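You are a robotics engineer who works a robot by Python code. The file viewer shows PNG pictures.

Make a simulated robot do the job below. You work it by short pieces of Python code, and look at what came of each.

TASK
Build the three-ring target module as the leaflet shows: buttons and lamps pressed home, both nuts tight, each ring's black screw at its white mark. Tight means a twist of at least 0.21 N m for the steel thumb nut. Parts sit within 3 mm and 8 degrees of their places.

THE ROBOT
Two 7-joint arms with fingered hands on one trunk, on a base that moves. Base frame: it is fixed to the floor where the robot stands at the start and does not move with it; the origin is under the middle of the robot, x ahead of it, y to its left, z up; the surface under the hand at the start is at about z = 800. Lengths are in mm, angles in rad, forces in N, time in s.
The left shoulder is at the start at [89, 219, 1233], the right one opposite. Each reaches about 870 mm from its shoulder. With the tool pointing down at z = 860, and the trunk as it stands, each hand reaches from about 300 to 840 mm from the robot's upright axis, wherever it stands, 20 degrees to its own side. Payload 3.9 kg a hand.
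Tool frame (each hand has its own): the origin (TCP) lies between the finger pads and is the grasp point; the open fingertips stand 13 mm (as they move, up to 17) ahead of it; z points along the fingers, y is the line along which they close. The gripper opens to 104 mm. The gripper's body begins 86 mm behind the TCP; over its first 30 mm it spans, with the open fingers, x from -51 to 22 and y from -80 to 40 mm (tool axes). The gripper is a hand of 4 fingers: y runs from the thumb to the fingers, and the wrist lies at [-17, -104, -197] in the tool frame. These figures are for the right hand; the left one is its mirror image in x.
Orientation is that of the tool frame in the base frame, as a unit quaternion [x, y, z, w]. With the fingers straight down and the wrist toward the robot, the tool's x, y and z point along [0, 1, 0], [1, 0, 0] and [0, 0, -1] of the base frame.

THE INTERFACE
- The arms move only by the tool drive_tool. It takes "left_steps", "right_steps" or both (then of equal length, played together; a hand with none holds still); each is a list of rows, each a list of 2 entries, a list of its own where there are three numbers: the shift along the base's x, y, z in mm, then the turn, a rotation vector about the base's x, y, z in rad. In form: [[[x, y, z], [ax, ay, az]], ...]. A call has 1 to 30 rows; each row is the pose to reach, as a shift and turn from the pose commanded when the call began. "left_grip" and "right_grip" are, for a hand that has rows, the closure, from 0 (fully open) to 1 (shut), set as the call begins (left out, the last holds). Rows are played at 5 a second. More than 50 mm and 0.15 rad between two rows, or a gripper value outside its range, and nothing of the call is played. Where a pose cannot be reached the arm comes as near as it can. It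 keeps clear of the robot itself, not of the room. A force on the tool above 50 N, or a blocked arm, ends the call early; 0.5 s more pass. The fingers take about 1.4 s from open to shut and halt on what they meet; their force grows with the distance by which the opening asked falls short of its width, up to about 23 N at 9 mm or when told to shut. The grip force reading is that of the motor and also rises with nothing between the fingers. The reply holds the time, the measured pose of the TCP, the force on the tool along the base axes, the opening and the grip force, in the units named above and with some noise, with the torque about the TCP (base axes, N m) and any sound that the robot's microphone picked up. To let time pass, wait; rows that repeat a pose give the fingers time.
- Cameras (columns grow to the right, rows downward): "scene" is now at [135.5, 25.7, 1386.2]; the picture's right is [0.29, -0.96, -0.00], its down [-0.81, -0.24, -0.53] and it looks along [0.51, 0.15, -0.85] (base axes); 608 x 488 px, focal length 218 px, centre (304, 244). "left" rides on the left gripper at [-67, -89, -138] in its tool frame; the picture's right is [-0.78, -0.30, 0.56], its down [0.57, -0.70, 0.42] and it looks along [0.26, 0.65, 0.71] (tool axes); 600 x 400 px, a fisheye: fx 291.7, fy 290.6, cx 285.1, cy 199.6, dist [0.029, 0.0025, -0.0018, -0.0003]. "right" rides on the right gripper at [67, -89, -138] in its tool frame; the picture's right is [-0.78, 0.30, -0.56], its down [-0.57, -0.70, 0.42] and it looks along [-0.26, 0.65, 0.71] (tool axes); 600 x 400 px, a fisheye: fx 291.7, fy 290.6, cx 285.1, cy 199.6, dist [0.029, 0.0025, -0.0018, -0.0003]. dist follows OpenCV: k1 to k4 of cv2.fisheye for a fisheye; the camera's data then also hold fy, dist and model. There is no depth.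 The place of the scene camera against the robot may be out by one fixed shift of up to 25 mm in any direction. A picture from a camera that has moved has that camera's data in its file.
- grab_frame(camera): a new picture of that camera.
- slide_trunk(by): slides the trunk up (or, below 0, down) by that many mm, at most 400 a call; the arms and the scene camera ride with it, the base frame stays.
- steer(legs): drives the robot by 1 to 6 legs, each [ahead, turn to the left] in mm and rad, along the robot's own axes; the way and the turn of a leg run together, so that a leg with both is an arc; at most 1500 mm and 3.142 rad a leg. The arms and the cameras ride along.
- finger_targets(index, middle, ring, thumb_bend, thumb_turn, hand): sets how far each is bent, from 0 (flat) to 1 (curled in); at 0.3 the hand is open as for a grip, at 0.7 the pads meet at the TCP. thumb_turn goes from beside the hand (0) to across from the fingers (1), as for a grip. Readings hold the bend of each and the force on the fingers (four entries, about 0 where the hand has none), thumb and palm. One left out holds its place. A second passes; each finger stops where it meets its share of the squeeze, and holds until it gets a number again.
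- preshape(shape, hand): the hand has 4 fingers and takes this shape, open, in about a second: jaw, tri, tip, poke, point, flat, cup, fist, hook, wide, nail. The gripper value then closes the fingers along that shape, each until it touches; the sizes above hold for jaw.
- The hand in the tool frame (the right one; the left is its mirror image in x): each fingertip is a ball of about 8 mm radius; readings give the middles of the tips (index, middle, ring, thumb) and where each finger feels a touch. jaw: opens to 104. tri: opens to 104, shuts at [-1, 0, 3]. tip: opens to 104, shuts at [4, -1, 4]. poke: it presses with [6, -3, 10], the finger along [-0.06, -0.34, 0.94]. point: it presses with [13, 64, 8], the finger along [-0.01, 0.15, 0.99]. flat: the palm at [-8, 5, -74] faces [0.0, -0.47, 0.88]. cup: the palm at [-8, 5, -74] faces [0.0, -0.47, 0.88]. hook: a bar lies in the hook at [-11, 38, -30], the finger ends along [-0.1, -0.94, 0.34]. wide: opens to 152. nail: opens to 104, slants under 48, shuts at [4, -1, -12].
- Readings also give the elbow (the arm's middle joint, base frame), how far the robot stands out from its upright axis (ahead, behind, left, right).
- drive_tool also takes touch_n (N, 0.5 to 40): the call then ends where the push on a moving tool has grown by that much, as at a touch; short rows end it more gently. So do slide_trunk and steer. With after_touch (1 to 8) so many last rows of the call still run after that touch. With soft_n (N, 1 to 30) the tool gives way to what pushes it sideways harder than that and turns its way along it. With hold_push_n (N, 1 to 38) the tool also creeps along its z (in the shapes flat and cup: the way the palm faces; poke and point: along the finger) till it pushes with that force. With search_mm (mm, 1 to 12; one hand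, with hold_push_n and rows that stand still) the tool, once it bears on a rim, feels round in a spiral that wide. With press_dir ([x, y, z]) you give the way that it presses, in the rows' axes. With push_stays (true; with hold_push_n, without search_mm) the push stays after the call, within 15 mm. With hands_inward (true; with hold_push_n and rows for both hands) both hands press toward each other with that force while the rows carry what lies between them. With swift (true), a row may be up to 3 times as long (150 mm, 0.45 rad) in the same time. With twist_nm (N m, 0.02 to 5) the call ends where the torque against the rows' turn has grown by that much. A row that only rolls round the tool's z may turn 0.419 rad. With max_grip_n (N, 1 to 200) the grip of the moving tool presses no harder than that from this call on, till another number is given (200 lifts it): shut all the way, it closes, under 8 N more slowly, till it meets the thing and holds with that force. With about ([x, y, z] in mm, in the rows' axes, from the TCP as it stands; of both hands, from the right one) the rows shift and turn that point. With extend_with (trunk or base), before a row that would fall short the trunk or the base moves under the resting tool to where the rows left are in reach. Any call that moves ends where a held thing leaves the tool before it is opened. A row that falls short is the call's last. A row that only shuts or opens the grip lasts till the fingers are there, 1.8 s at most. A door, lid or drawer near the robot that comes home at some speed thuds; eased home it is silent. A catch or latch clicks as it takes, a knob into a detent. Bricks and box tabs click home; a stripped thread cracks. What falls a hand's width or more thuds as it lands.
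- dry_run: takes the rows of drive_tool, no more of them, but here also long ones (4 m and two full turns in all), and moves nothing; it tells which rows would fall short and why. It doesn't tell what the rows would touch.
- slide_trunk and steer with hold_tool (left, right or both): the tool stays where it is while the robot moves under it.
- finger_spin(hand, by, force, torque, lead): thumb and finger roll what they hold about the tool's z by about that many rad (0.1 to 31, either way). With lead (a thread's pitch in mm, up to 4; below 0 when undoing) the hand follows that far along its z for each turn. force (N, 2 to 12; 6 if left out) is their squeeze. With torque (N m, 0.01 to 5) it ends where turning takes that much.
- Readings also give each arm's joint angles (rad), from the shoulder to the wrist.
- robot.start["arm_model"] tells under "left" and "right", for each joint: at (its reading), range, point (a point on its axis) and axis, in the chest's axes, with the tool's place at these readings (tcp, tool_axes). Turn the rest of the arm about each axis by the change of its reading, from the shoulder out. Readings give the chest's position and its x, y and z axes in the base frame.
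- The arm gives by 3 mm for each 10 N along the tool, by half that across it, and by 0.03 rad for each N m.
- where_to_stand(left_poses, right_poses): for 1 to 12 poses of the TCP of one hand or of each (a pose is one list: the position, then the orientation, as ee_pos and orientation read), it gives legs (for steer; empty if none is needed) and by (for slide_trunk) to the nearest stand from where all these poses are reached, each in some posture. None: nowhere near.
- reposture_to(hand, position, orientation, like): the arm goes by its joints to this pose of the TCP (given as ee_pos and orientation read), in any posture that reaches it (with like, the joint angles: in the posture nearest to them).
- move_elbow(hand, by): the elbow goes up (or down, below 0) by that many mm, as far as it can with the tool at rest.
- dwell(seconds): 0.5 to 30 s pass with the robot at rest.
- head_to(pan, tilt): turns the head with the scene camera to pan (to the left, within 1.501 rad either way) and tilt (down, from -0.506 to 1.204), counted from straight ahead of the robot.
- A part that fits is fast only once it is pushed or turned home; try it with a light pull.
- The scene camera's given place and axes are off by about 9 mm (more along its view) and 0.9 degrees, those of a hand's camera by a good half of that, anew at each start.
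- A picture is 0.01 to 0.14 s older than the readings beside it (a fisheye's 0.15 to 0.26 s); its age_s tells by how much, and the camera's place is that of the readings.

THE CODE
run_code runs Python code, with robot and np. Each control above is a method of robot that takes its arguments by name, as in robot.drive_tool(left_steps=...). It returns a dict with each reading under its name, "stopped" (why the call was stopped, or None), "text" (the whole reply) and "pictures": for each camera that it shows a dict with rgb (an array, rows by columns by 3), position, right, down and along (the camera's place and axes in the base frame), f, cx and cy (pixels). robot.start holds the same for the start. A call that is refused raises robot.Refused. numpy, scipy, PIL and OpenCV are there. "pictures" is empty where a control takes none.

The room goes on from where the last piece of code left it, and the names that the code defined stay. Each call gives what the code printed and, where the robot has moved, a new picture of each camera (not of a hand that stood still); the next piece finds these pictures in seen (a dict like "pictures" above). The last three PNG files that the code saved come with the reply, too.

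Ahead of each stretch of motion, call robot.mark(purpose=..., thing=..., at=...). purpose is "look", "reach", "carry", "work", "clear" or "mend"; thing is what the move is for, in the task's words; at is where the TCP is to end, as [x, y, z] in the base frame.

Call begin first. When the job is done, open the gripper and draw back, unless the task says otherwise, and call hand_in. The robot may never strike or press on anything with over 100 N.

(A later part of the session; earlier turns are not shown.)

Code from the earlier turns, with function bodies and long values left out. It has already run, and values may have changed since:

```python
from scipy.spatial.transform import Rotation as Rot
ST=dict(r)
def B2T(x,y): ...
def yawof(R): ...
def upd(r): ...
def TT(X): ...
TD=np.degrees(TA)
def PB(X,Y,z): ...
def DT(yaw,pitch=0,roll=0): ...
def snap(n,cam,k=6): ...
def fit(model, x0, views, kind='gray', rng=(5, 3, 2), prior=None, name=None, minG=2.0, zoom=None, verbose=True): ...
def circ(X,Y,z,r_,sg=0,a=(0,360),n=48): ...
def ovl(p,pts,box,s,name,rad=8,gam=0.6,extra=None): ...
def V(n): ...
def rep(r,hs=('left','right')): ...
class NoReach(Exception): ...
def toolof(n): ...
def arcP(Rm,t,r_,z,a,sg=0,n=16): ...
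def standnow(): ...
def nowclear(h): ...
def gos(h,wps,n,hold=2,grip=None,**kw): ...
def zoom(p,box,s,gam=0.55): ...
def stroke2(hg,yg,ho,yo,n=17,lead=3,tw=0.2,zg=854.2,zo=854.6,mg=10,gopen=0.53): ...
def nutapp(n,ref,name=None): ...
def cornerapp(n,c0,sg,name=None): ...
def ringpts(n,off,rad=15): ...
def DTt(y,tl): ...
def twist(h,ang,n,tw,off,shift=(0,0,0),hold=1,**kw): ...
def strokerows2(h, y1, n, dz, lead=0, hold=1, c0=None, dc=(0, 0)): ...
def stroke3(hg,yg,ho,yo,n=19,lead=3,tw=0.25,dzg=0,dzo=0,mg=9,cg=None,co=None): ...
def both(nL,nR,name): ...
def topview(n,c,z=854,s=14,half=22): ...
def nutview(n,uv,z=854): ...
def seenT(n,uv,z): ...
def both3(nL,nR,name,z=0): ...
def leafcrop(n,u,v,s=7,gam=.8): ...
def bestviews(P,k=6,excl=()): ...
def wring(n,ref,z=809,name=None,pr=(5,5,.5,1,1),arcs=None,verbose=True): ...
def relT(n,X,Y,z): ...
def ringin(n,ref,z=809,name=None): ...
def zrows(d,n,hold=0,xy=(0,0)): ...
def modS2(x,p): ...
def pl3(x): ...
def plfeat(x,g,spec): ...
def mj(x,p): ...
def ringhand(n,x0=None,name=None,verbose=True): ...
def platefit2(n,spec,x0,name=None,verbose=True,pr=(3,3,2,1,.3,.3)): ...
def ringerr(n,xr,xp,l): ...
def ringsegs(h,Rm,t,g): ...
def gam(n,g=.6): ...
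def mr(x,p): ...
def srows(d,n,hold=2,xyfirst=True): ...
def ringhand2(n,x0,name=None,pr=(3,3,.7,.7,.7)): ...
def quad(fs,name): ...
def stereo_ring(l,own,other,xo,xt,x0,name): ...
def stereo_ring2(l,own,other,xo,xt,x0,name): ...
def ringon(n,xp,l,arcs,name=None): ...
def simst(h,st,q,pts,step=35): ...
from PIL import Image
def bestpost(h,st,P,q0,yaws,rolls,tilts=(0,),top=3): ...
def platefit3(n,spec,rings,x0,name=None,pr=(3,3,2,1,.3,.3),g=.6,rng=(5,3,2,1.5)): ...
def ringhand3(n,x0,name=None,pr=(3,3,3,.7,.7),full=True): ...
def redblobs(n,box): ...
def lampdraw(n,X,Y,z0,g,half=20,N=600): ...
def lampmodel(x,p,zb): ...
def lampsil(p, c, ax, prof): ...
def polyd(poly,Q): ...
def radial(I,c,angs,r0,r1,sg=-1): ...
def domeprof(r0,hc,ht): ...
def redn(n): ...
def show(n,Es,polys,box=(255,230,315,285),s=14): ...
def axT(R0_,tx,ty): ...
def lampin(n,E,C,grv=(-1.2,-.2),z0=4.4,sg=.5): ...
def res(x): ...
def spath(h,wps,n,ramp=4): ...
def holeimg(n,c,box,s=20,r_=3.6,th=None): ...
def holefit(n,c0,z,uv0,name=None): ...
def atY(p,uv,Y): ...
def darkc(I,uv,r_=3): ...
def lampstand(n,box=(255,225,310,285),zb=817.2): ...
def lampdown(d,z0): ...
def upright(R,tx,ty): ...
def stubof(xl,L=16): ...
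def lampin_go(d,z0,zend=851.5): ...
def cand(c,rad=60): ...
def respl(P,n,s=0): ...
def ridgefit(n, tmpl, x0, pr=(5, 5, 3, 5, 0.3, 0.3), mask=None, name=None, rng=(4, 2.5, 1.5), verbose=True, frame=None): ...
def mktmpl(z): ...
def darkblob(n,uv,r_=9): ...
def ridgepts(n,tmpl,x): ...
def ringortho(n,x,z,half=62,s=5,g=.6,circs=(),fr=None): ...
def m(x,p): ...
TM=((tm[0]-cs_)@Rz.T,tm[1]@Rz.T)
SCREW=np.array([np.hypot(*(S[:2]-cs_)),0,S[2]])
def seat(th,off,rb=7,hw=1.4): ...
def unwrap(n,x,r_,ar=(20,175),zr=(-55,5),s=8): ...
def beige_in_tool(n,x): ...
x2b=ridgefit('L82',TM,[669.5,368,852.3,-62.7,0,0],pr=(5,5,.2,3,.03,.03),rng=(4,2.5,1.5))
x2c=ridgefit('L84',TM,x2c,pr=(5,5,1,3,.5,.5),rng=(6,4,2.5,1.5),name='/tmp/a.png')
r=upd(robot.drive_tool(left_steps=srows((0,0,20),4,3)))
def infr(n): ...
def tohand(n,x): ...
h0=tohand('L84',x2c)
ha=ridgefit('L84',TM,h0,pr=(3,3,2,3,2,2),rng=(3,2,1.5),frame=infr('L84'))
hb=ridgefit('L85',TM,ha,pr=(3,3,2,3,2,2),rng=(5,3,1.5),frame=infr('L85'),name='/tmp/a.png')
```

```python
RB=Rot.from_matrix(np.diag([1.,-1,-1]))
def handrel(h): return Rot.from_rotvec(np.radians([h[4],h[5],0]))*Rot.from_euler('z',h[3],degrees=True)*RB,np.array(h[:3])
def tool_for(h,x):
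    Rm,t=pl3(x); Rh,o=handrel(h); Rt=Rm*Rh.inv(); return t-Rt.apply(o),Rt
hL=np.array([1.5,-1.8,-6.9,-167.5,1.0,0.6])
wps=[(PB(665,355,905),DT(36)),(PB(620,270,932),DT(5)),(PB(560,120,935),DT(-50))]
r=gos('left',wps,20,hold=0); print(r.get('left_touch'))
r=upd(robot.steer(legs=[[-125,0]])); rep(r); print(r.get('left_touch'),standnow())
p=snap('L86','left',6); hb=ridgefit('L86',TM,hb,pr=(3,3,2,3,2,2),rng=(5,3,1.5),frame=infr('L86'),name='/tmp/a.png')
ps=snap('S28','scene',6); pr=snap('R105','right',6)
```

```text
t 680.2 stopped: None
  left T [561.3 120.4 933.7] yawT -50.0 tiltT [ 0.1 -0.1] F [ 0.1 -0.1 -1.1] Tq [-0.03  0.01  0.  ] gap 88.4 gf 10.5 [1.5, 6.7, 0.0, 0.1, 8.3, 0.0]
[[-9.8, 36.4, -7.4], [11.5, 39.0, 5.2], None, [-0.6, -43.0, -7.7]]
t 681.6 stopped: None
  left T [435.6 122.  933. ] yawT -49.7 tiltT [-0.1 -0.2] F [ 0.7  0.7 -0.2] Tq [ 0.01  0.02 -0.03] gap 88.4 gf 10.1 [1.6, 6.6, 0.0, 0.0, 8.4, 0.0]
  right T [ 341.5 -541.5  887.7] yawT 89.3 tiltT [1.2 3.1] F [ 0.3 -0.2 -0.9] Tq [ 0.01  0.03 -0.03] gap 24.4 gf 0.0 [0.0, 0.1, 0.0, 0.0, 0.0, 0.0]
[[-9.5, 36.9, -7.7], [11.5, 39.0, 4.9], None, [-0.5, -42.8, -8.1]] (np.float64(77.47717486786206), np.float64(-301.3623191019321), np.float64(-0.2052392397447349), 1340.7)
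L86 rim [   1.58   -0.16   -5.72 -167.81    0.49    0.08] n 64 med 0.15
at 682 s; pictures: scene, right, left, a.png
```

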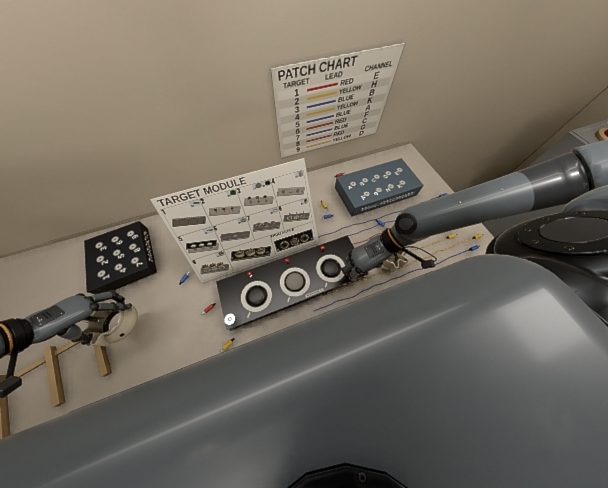

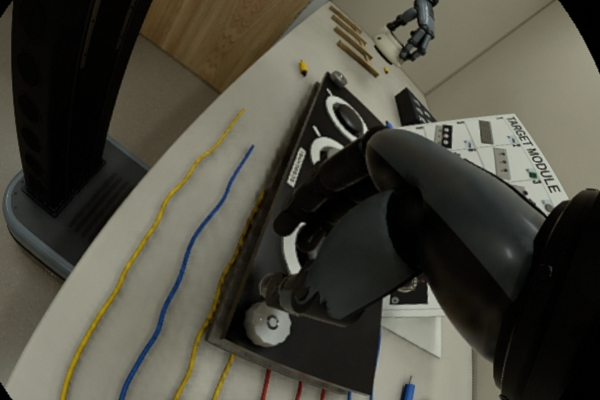

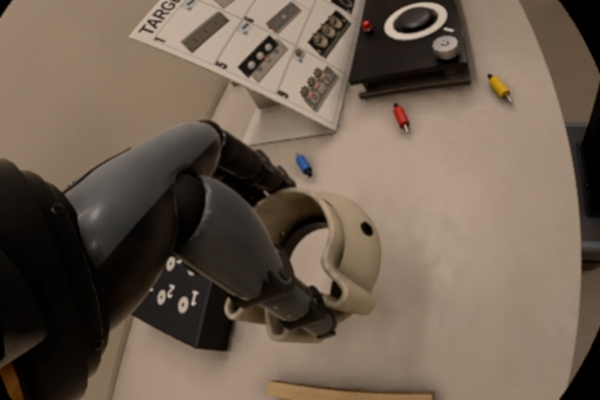

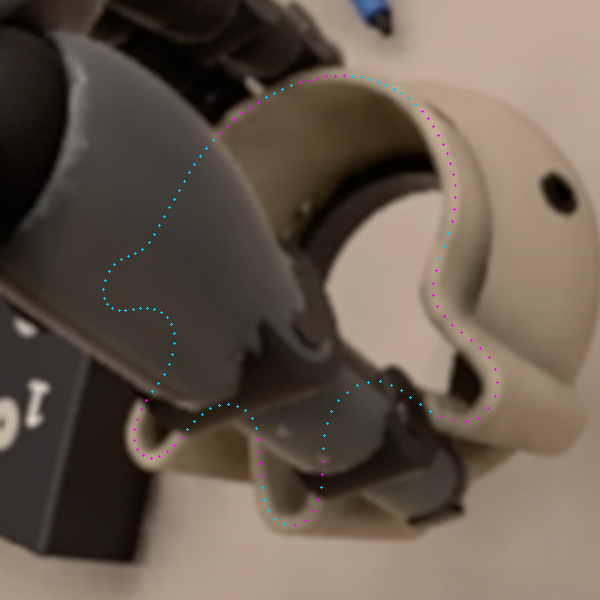

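```python
hL=np.array([1.55,-1.0,-6.2,-167.6,0.8,0.4])
pt,Rt=tool_for(hL,[396.5,-358,912,142.1,0,0]); print(TT(pt),yawof(Rt)-TD)
wl=[(PB(412,-90,930),DT(-92)),(PB(396,-280,922),DT(-112)),(pt,Rt)]
wr=[(PB(400,-590,900),DT(70)),(PB(440,-650,905),DT(48))]
def gos2(wl,wr,n,hold=2,gl=None,gr=None,nr=None,nl=None,**kw):
    L_=spath('left',wl,nl or n); R__=spath('right',wr,nr or n); L_+=[L_[-1]]*(n+hold-len(L_)); R__+=[R__[-1]]*(n+hold-len(R__)); a=dict(left_steps=L_,right_steps=R__)
    d=robot.dry_run(**a)
    if 'every row is in reach' not in d['text']: raise NoReach(d['text'])
    if gl is not None: a['left_grip']=gl
    if gr is not None: a['right_grip']=gr
    r=upd(robot.drive_tool(**a,**kw)); rep(r)
    if 'out of reach' in r['text']: raise NoReach(r['text'][-400:])
    return r
r=gos2(wl,wr,22,gr=0.0,nr=10); nowclear('left'); print(r.get('left_touch'))
p=snap('L87','left',8); hb=ridgefit('L87',TM,hb,pr=(3,3,2,3,2,2),rng=(5,3,1.5),frame=infr('L87'),name='/tmp/a.png')
ps=snap('S29','scene',6); pr=snap('R106','right',8)
Image.fromarray(zoom(p,(200,60,560,400),3,.6)).save('/tmp/b.png')
```

```text
[ 394.6 -358.3  905.8] -115.49720725768448
t 686.9 stopped: None
  left T [ 392.4 -357.2  906.7] yawT -115.2 tiltT [-0.7 -0.6] F [-0.3 -0.6 -1.2] Tq [0. 0. 0.] gap 88.2 gf 10.0 [4.0, 5.5, 0.0, 0.0, 9.5, 0.0]
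  right T [ 438.1 -649.9  905.6] yawT 47.9 tiltT [-0.1 -0.1] F [-0.2  0.3 -0.2] Tq [ 0.04 -0.02  0.01] gap 99.3 gf 0.0 [0.0, 0.0, 0.1, 0.0, 0.0, 0.0]
left [0.756, 0.665, -1.302, 1.679, -1.609, 0.909, 2.04] elbow [ 356.7   53.4 1180. ] [('fore2/L', 107), ('wr/L', 113), ('thumb/L', 138)]
[[-9.5, 36.9, -7.2], [10.7, 39.5, 5.0], None, [-0.7, -43.6, -8.5]]
L87 rim [   1.86   -0.86   -6.33 -167.54    0.59    0.18] n 64 med 0.2
at 687 s; pictures: scene, right, left, a.png, b.png
```

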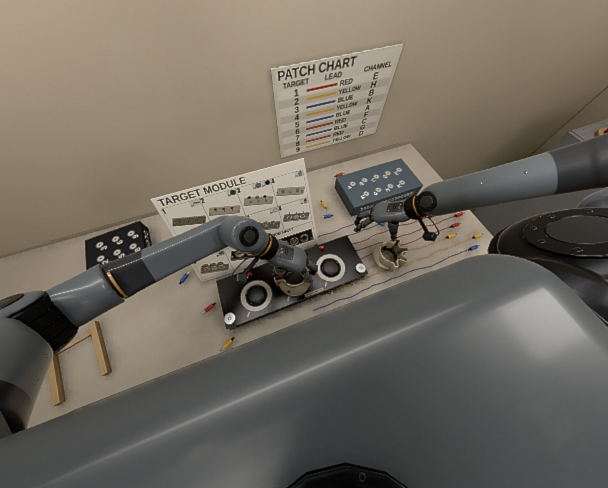

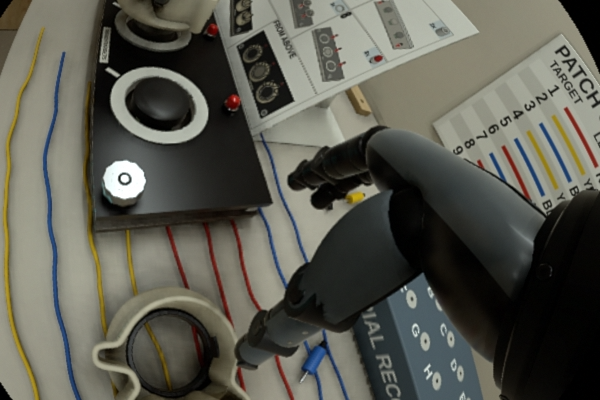

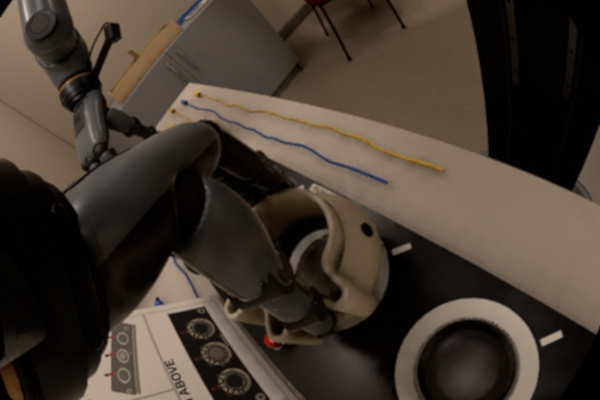

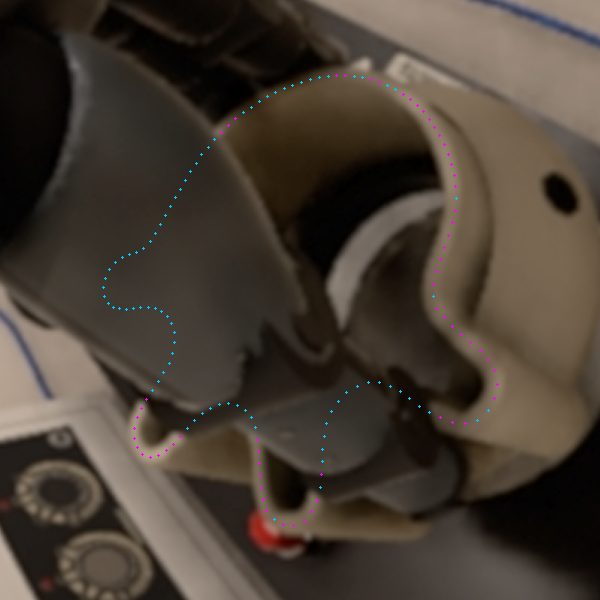

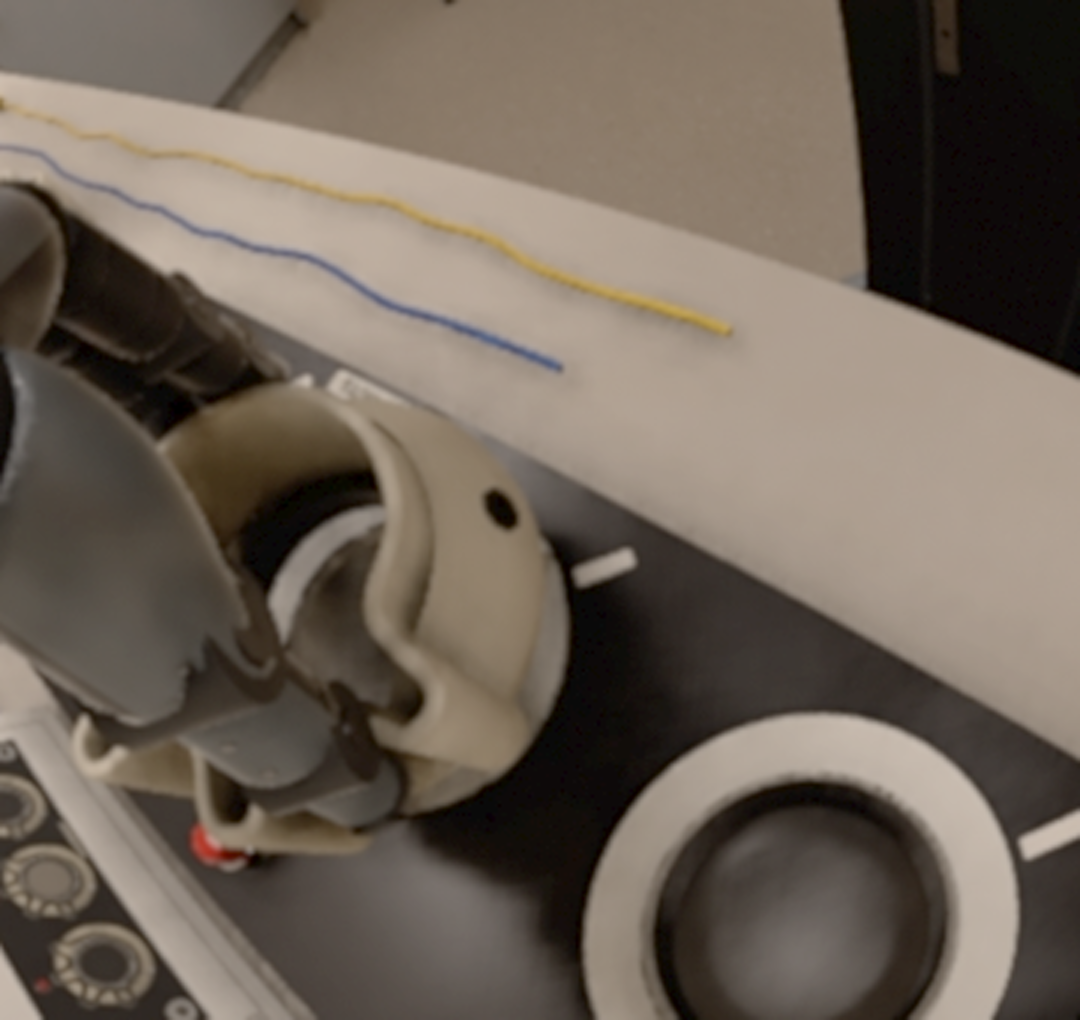

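```python
SPL=[('m',0),('m',125),('f',190,10)]; RGL=[(125,(130,310),(130,310)),(0,(100,135),(225,290))]
xL=platefit3('L87',SPL,RGL,[395,-358,838.5,1.0,0,0],'/tmp/a.png',pr=(4,4,2,1,.2,.2),rng=(8,5,3,2,1.5))
xR=platefit3('R106',[('m',-125),('f',-20,-200),('b',-100,-200)],[(-125,(0,355),(100,260)),(0,(190,330),(200,320))],[395,-358,838.5,1.0,0,0],pr=(4,4,2,1,.2,.2),rng=(8,5,3,2,1.5))
Rm,t=infr('L87')(hb); Rp,tp=pl3(xL); bot=t+Rm.apply([0,0,-52.3]); print('spigot bottom in plate',Rp.inv().apply(bot-tp).round(1),'up',np.degrees(Rp.inv().apply(Rm.apply([0,0,1]))[:2]).round(1),'screw dir',np.degrees(np.arctan2(*Rp.inv().apply(Rm.apply([1,0,0]))[1::-1])).round(1))
Rq,tq=pl3(xR); tr=lambda P: Rq.apply(Rp.inv().apply(P-tp))+tq
ex=[tr(arcP(Rm,t,33,-52.3,(0,355),0,50)[0]),tr(arcP(Rm,t,49,-44,(0,355),0,70)[0]),arcP(Rq,tq,47,3.2,(0,355),0,70)[0]]
ovl(V('R106'),[],(95,0,235,70),9,'/tmp/b.png',extra=ex)
ex=[arcP(Rm,t,29.7,-52.3,(0,355),0,70)[0],arcP(Rm,t,34.3,-41.4,(0,355),0,70)[0],[t+Rm.apply(SCREW)]]
ims=[ovl(V('L87'),[],(250,180,400,340),6,None,extra=[np.array(e) for e in ex])]
Rm2,t2=infr('L86')(np.array([1.58,-0.16,-5.72,-167.81,0.49,0.08])); ex=[arcP(Rm2,t2,29.7,-52.3,(0,355),0,70)[0],arcP(Rm2,t2,34.3,-41.4,(0,355),0,70)[0],[t2+Rm2.apply(SCREW)]]
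ims.append(ovl(V('L86'),[],(250,180,400,340),6,None,extra=[np.array(e) for e in ex])); Image.fromarray(np.hstack(ims)).save('/tmp/c.png')
```

```text
fit [ 396.18 -356.15  838.19    1.47   -2.41    1.39] n [132] med 0.37
fit [ 394.89 -361.34  837.95    1.21   -0.29   -0.  ] n [152] med 0.27
spigot bottom in plate [-2.3 -2.9 21.3] up [-1.2 -2.2] screw dir 140.9
at 687 s; pictures: a.png, b.png, c.png
```

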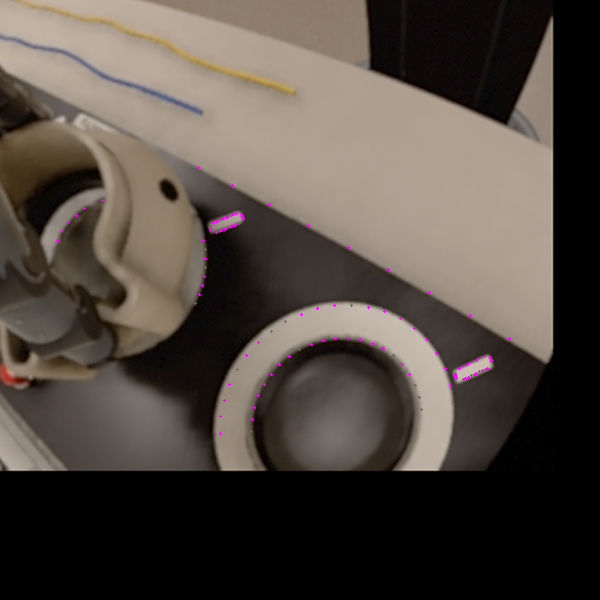

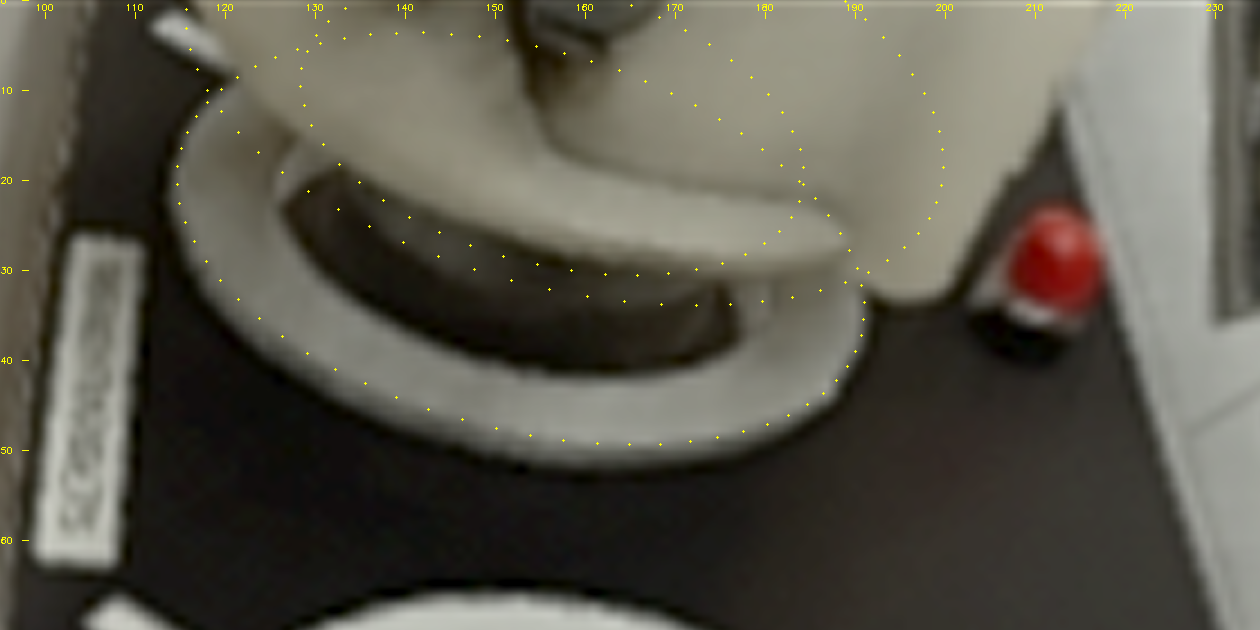

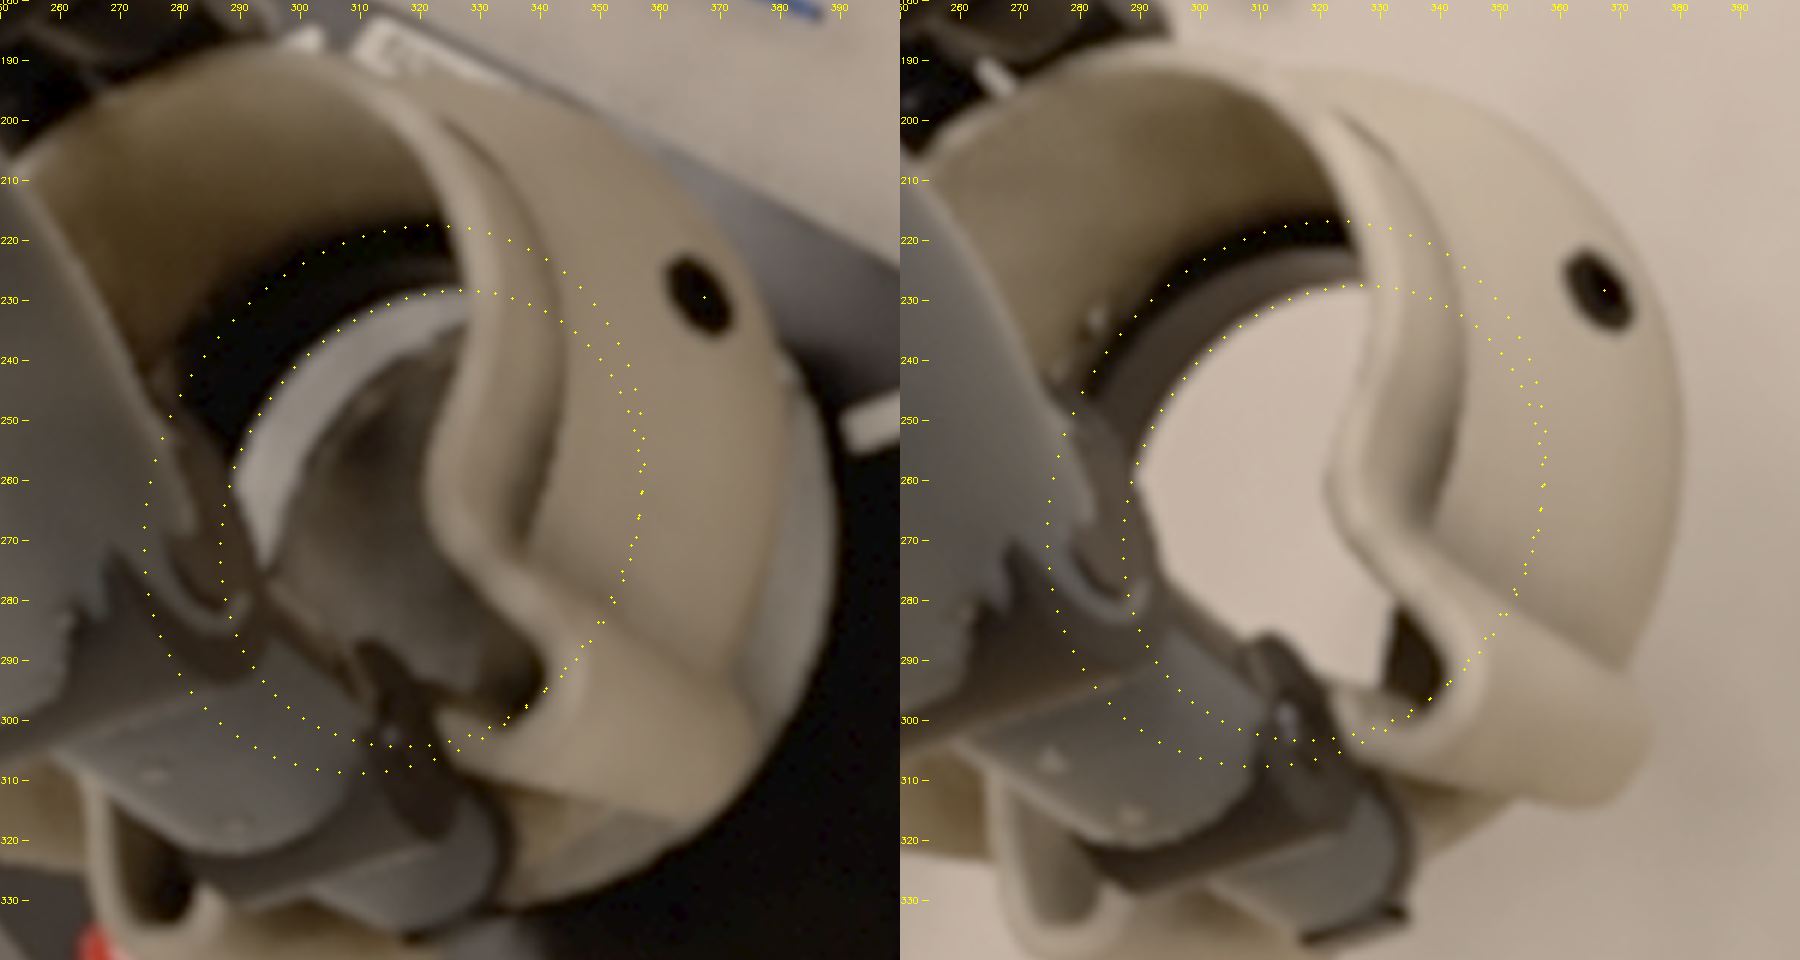

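```python
def whitefit(n,x0,outer,inner,name=None,prz=3,rng=(5,3,2,1.5)):
    def m(x,p): return [circ(*x,47,-1,a,max(8,int((a[1]-a[0])/3))) for a in outer]+[circ(*x,33.9,1,a,max(8,int((a[1]-a[0])/4))) for a in inner]
    return fit(m,x0,[gam(n,.8)],'gray',prior=[5,5,prz],rng=rng,minG=1.5,name=name)
wm=whitefit('L87',[396,-357,841.5],[(55,128)],[(205,275)],'/tmp/a.png')
wm2=whitefit('L87',[396,-357,841.5],[(55,128)],[(205,275)],prz=.01)
wl_=whitefit('L87',[394,-232,841.5],[(110,300)],[(110,200)],'/tmp/b.png',rng=(8,5,3,2))
print('spigot bottom',TT(bot),'TCP',TT(toolof('L87')[0]),'up',np.degrees(B2T(*Rm.apply([0,0,1])[:2])))
xL=platefit3('L87',[('m',0),('m',125)],[(125,(110,300),None),(0,(55,128),(205,275))],[396,-357,838.5,1.0,0,0],'/tmp/c.png',pr=(4,4,2,1,.1,.1),rng=(8,5,3,2,1.5))
```

```text
fit [ 394.35 -355.61  843.4 ] n [38] med 0.19
fit [ 394.41 -356.27  841.5 ] n [38] med 0.33
fit [ 393.23 -232.94  841.81] n [81] med 0.1
spigot bottom [ 394.5 -358.1  859.6] TCP [ 392.6 -358.   905.6] up [0.229 0.194]
fit [ 394.8  -358.14  837.72    0.68    0.78   -2.36] n [105] med 0.16
at 687 s; pictures: a.png, b.png, c.png
```

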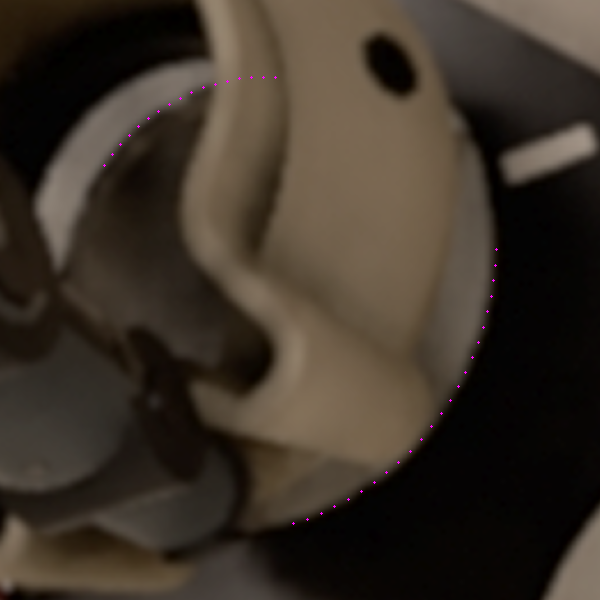

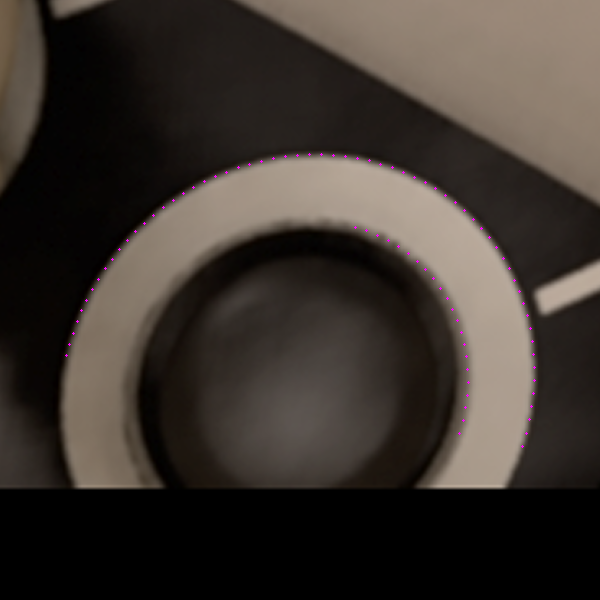

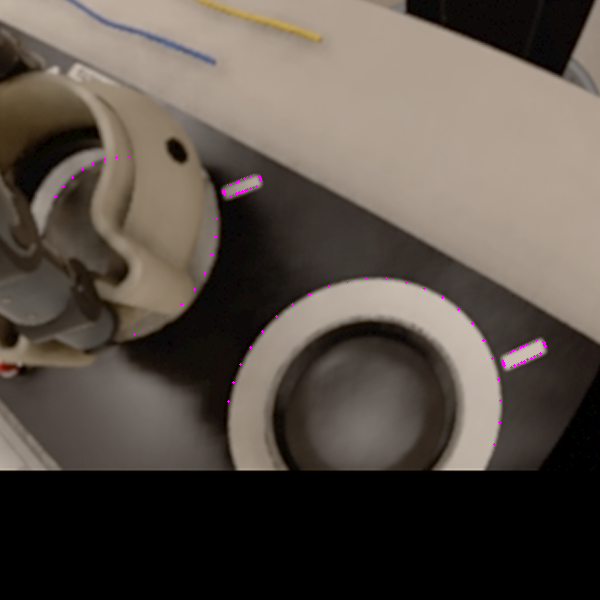

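```python
def whitefit(n,x0,outer,inner,name=None,prz=3,rng=(5,3,2,1.5)):
    c=TT(V(n)['position']); ac=np.arctan2(c[1]-x0[1],c[0]-x0[0])
    def m(x,p):
        out=[]
        for a in outer:
            k=max(8,int((a[1]-a[0])/3)); P,T_,sg=circ(*x,47,-1,a,k); th=np.radians(np.linspace(a[0],a[1],k,endpoint=False)); P[:,2]-=3*(np.cos(th-ac)>0); out.append((P,T_,sg))
        return out+[circ(*x,33.9,1,a,max(8,int((a[1]-a[0])/4))) for a in inner]
    return fit(m,x0,[gam(n,.8)],'gray',prior=[5,5,prz],rng=rng,minG=1.5,name=name)
wm=whitefit('L87',[395,-357,843],[(55,128)],[(205,275)]); wm2=whitefit('L87',[395,-357,843],[(55,128)],[(205,275)],prz=.01)
wl_=whitefit('L87',[394,-232,843],[(110,300)],[(110,200)],rng=(8,5,3,2))
d=(wm+wm2)/2-TT(bot); print(d)
r=upd(robot.drive_tool(left_steps=srows((d[0],d[1],-12),4,2))); rep(r,('left',))
p=snap('L88','left',8); pr=snap('R107','right',8)
hb=ridgefit('L88',TM,hb,pr=(3,3,1,3,1,1),rng=(3,1.5),frame=infr('L88')); Rm,t=infr('L88')(hb); bot=t+Rm.apply([0,0,-52.3]); print('spigot bottom',TT(bot))
Image.fromarray(zoom(p,(250,180,430,350),6,.6)).save('/tmp/b.png'); Image.fromarray(np.vstack([zoom(V(n),(95,0,235,70),9,.6) for n in ('R106','R107')])).save('/tmp/c.png')
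```

```text
fit [ 394.81 -357.19  841.37] n [37] med 0.19
fit [ 395.24 -356.5   843.  ] n [37] med 0.22
fit [ 393.2  -232.98  844.64] n [82] med 0.1
[  0.525   1.259 -17.414]
t 688.6 stopped: None
  left T [ 393.9 -357.4  894.6] yawT -115.2 tiltT [-0.6 -0.6] F [ 0.4 -0.2  0.1] Tq [ 0.05 -0.02  0.02] gap 87.9 gf 10.0 [4.2, 5.5, 0.1, 0.0, 9.5, 0.0]
L88 rim [   1.95   -0.95   -5.8  -167.42    1.     -0.08] n 69 med 0.17
spigot bottom [ 396.6 -357.5  847.9]
at 689 s; pictures: scene, left, b.png, c.png
```

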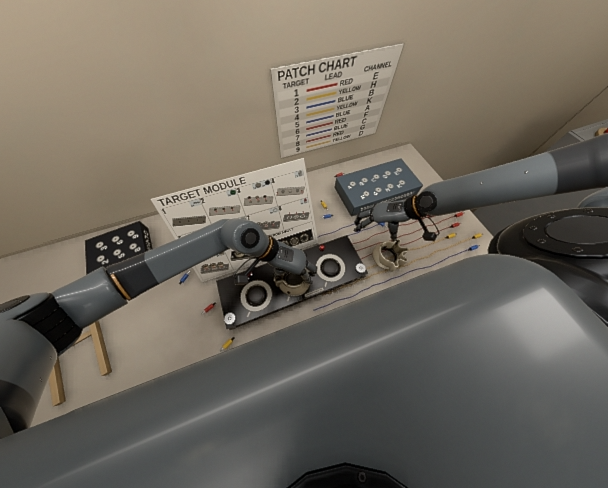

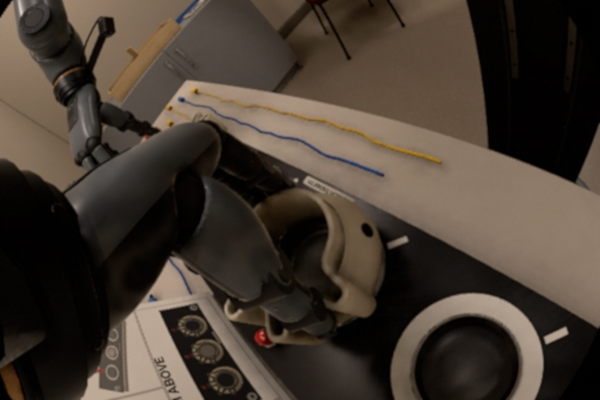

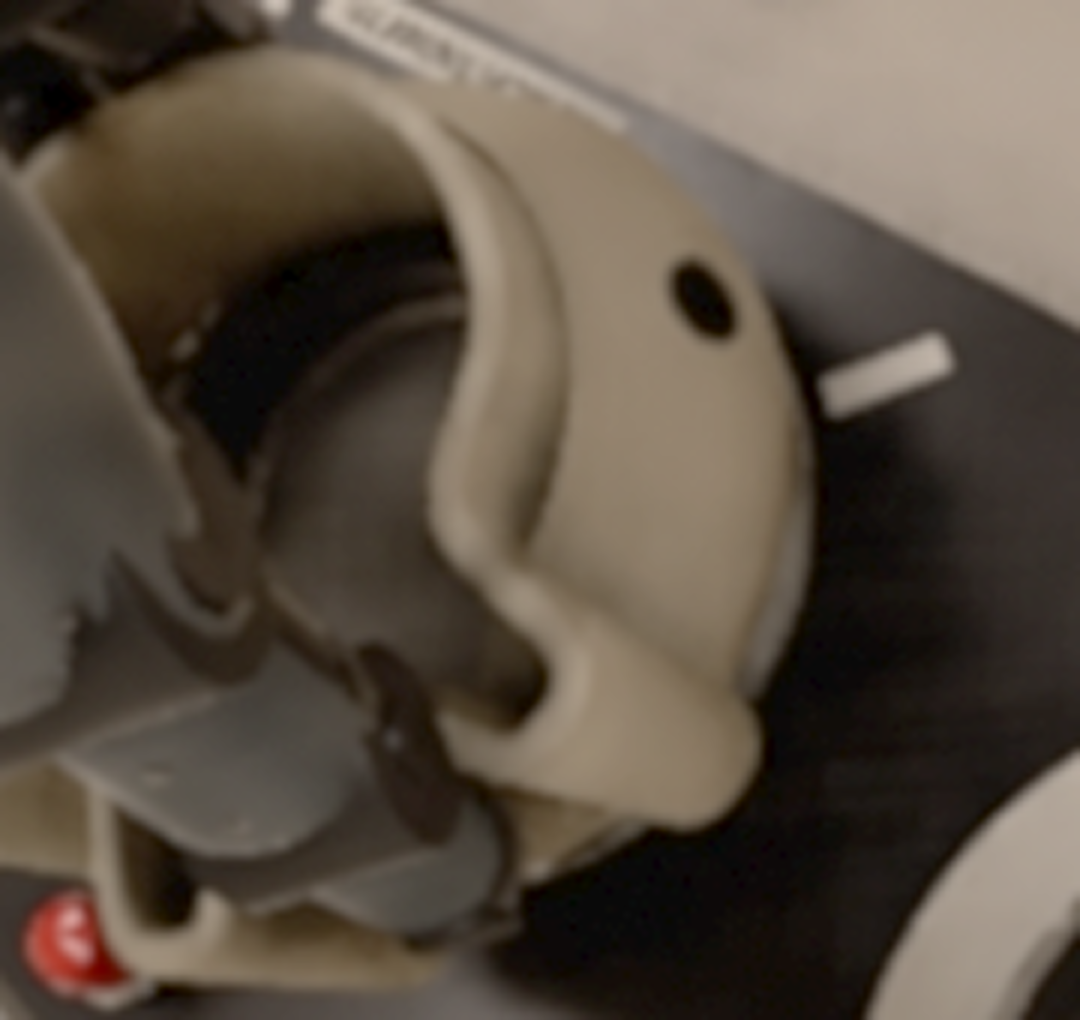

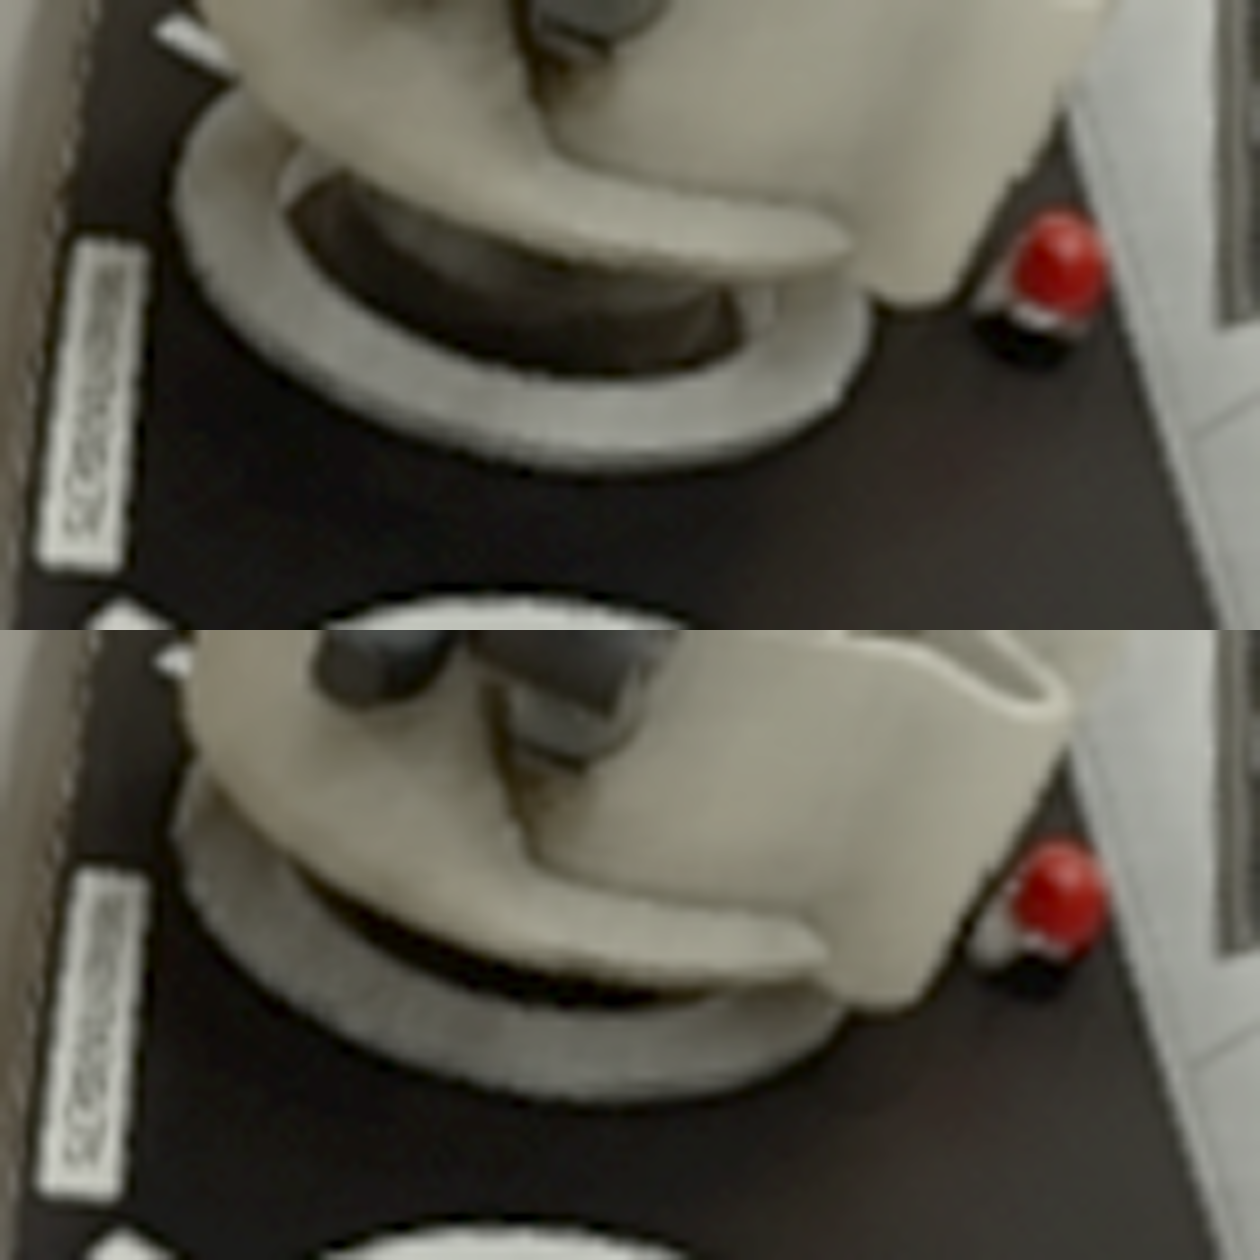

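```python
a87=platefit3('L87',[('m',0),('m',125)],[(125,(110,300),None)],[395,-357.5,838.5,1.0,0,0],pr=(4,4,2,1,.02,.02),rng=(5,3,2,1.5))
a88=platefit3('L88',[('m',0),('m',125)],[(125,(110,300),None)],a87,pr=(4,4,2,1,.02,.02),rng=(5,3,2,1.5))
def carryover(P,xa,xb): Ra,ta=pl3(xa); Rb,tb=pl3(xb); return tb+Rb.apply(Ra.inv().apply(P-ta))
for w_ in (wm,wm2): print('white in L88',TT(carryover(PB(*w_),a87,a88)))
for z in (841.4,843): _=whitefit('L88',[395.5,-357,z],[(100,128),(52,62)],[],prz=.01,rng=(3,2,1.5))
for n in ('L87','L88'):
    h_=ridgefit(n,TM,hb,pr=(3,3,1,3,1,1),rng=(3,1.5),frame=infr(n),verbose=False); Rm,t=infr(n)(h_); p0,R0_=toolof(n); print(n,'spigot in tool',R0_.inv().apply(t+Rm.apply([0,0,-52.3])-p0).round(2),TT(t+Rm.apply([0,0,-52.3])),TT(p0))
```

```text
fit [ 395.04 -357.83  837.76    0.64    0.     -0.  ] n [97] med 0.31
fit [ 396.52 -358.41  838.05    0.9     0.01   -0.  ] n [103] med 0.31
white in L88 [ 396.3 -357.8  841.7]
white in L88 [ 396.7 -357.1  843.3]
fit [ 395.93 -357.92  841.4 ] n [17] med 0.08
fit [ 395.77 -357.4   843.  ] n [17] med 0.06
L87 spigot in tool [ 2.06 -1.36 46.01] [ 394.5 -358.2  859.6] [ 392.6 -358.   905.6]
L88 spigot in tool [ 1.91 -1.83 46.51] [ 396.6 -357.5  847.8] [ 394.5 -357.9  894.4]
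at 689 s; pictures: none, as the robot has not moved
```

```python
rows=[[PB(-0.3,0,-z).round(2).tolist(),[0,0,0]] for z in np.arange(1.5,15.1,1.5)]
r=upd(robot.drive_tool(left_steps=rows,touch_n=2.5)); rep(r,('left',)); print(r.get('left_touch'))
p=snap('L89','left',8); pr=snap('R108','right',8)
hb=ridgefit('L89',TM,hb,pr=(3,3,1,3,1,1),rng=(3,1.5),frame=infr('L89')); Rm,t=infr('L89')(hb); bot=t+Rm.apply([0,0,-52.3]); print('spigot bottom',TT(bot))
a89=platefit3('L89',[('m',0),('m',125)],[(125,(110,300),None)],a88,pr=(4,4,2,1,.02,.02),rng=(5,3,2,1.5))
Image.fromarray(zoom(p,(250,180,430,350),6,.6)).save('/tmp/b.png'); Image.fromarray(np.vstack([zoom(V(n),(95,0,235,70),9,.6) for n in ('R107','R108')])).save('/tmp/c.png')
```

```text
t 691.1 stopped: None
  left T [ 392.  -357.4  880.6] yawT -115.2 tiltT [-0.7 -0.5] F [-0.1 -0.8 -1.3] Tq [0.   0.01 0.01] gap 88.3 gf 10.5 [1.8, 5.8, 0.0, 0.1, 7.5, 0.1]
[[-10.2, 37.0, -7.2], [11.6, 38.3, 5.1], None, [0.8, -44.0, -7.4]]
L89 rim [   1.99   -0.89   -5.6  -167.52    0.54    0.16] n 71 med 0.16
spigot bottom [ 394.1 -358.4  834. ]
fit [ 394.3  -358.5   838.48    0.75    0.01   -0.  ] n [103] med 0.2
at 691 s; pictures: scene, left, b.png, c.png
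```

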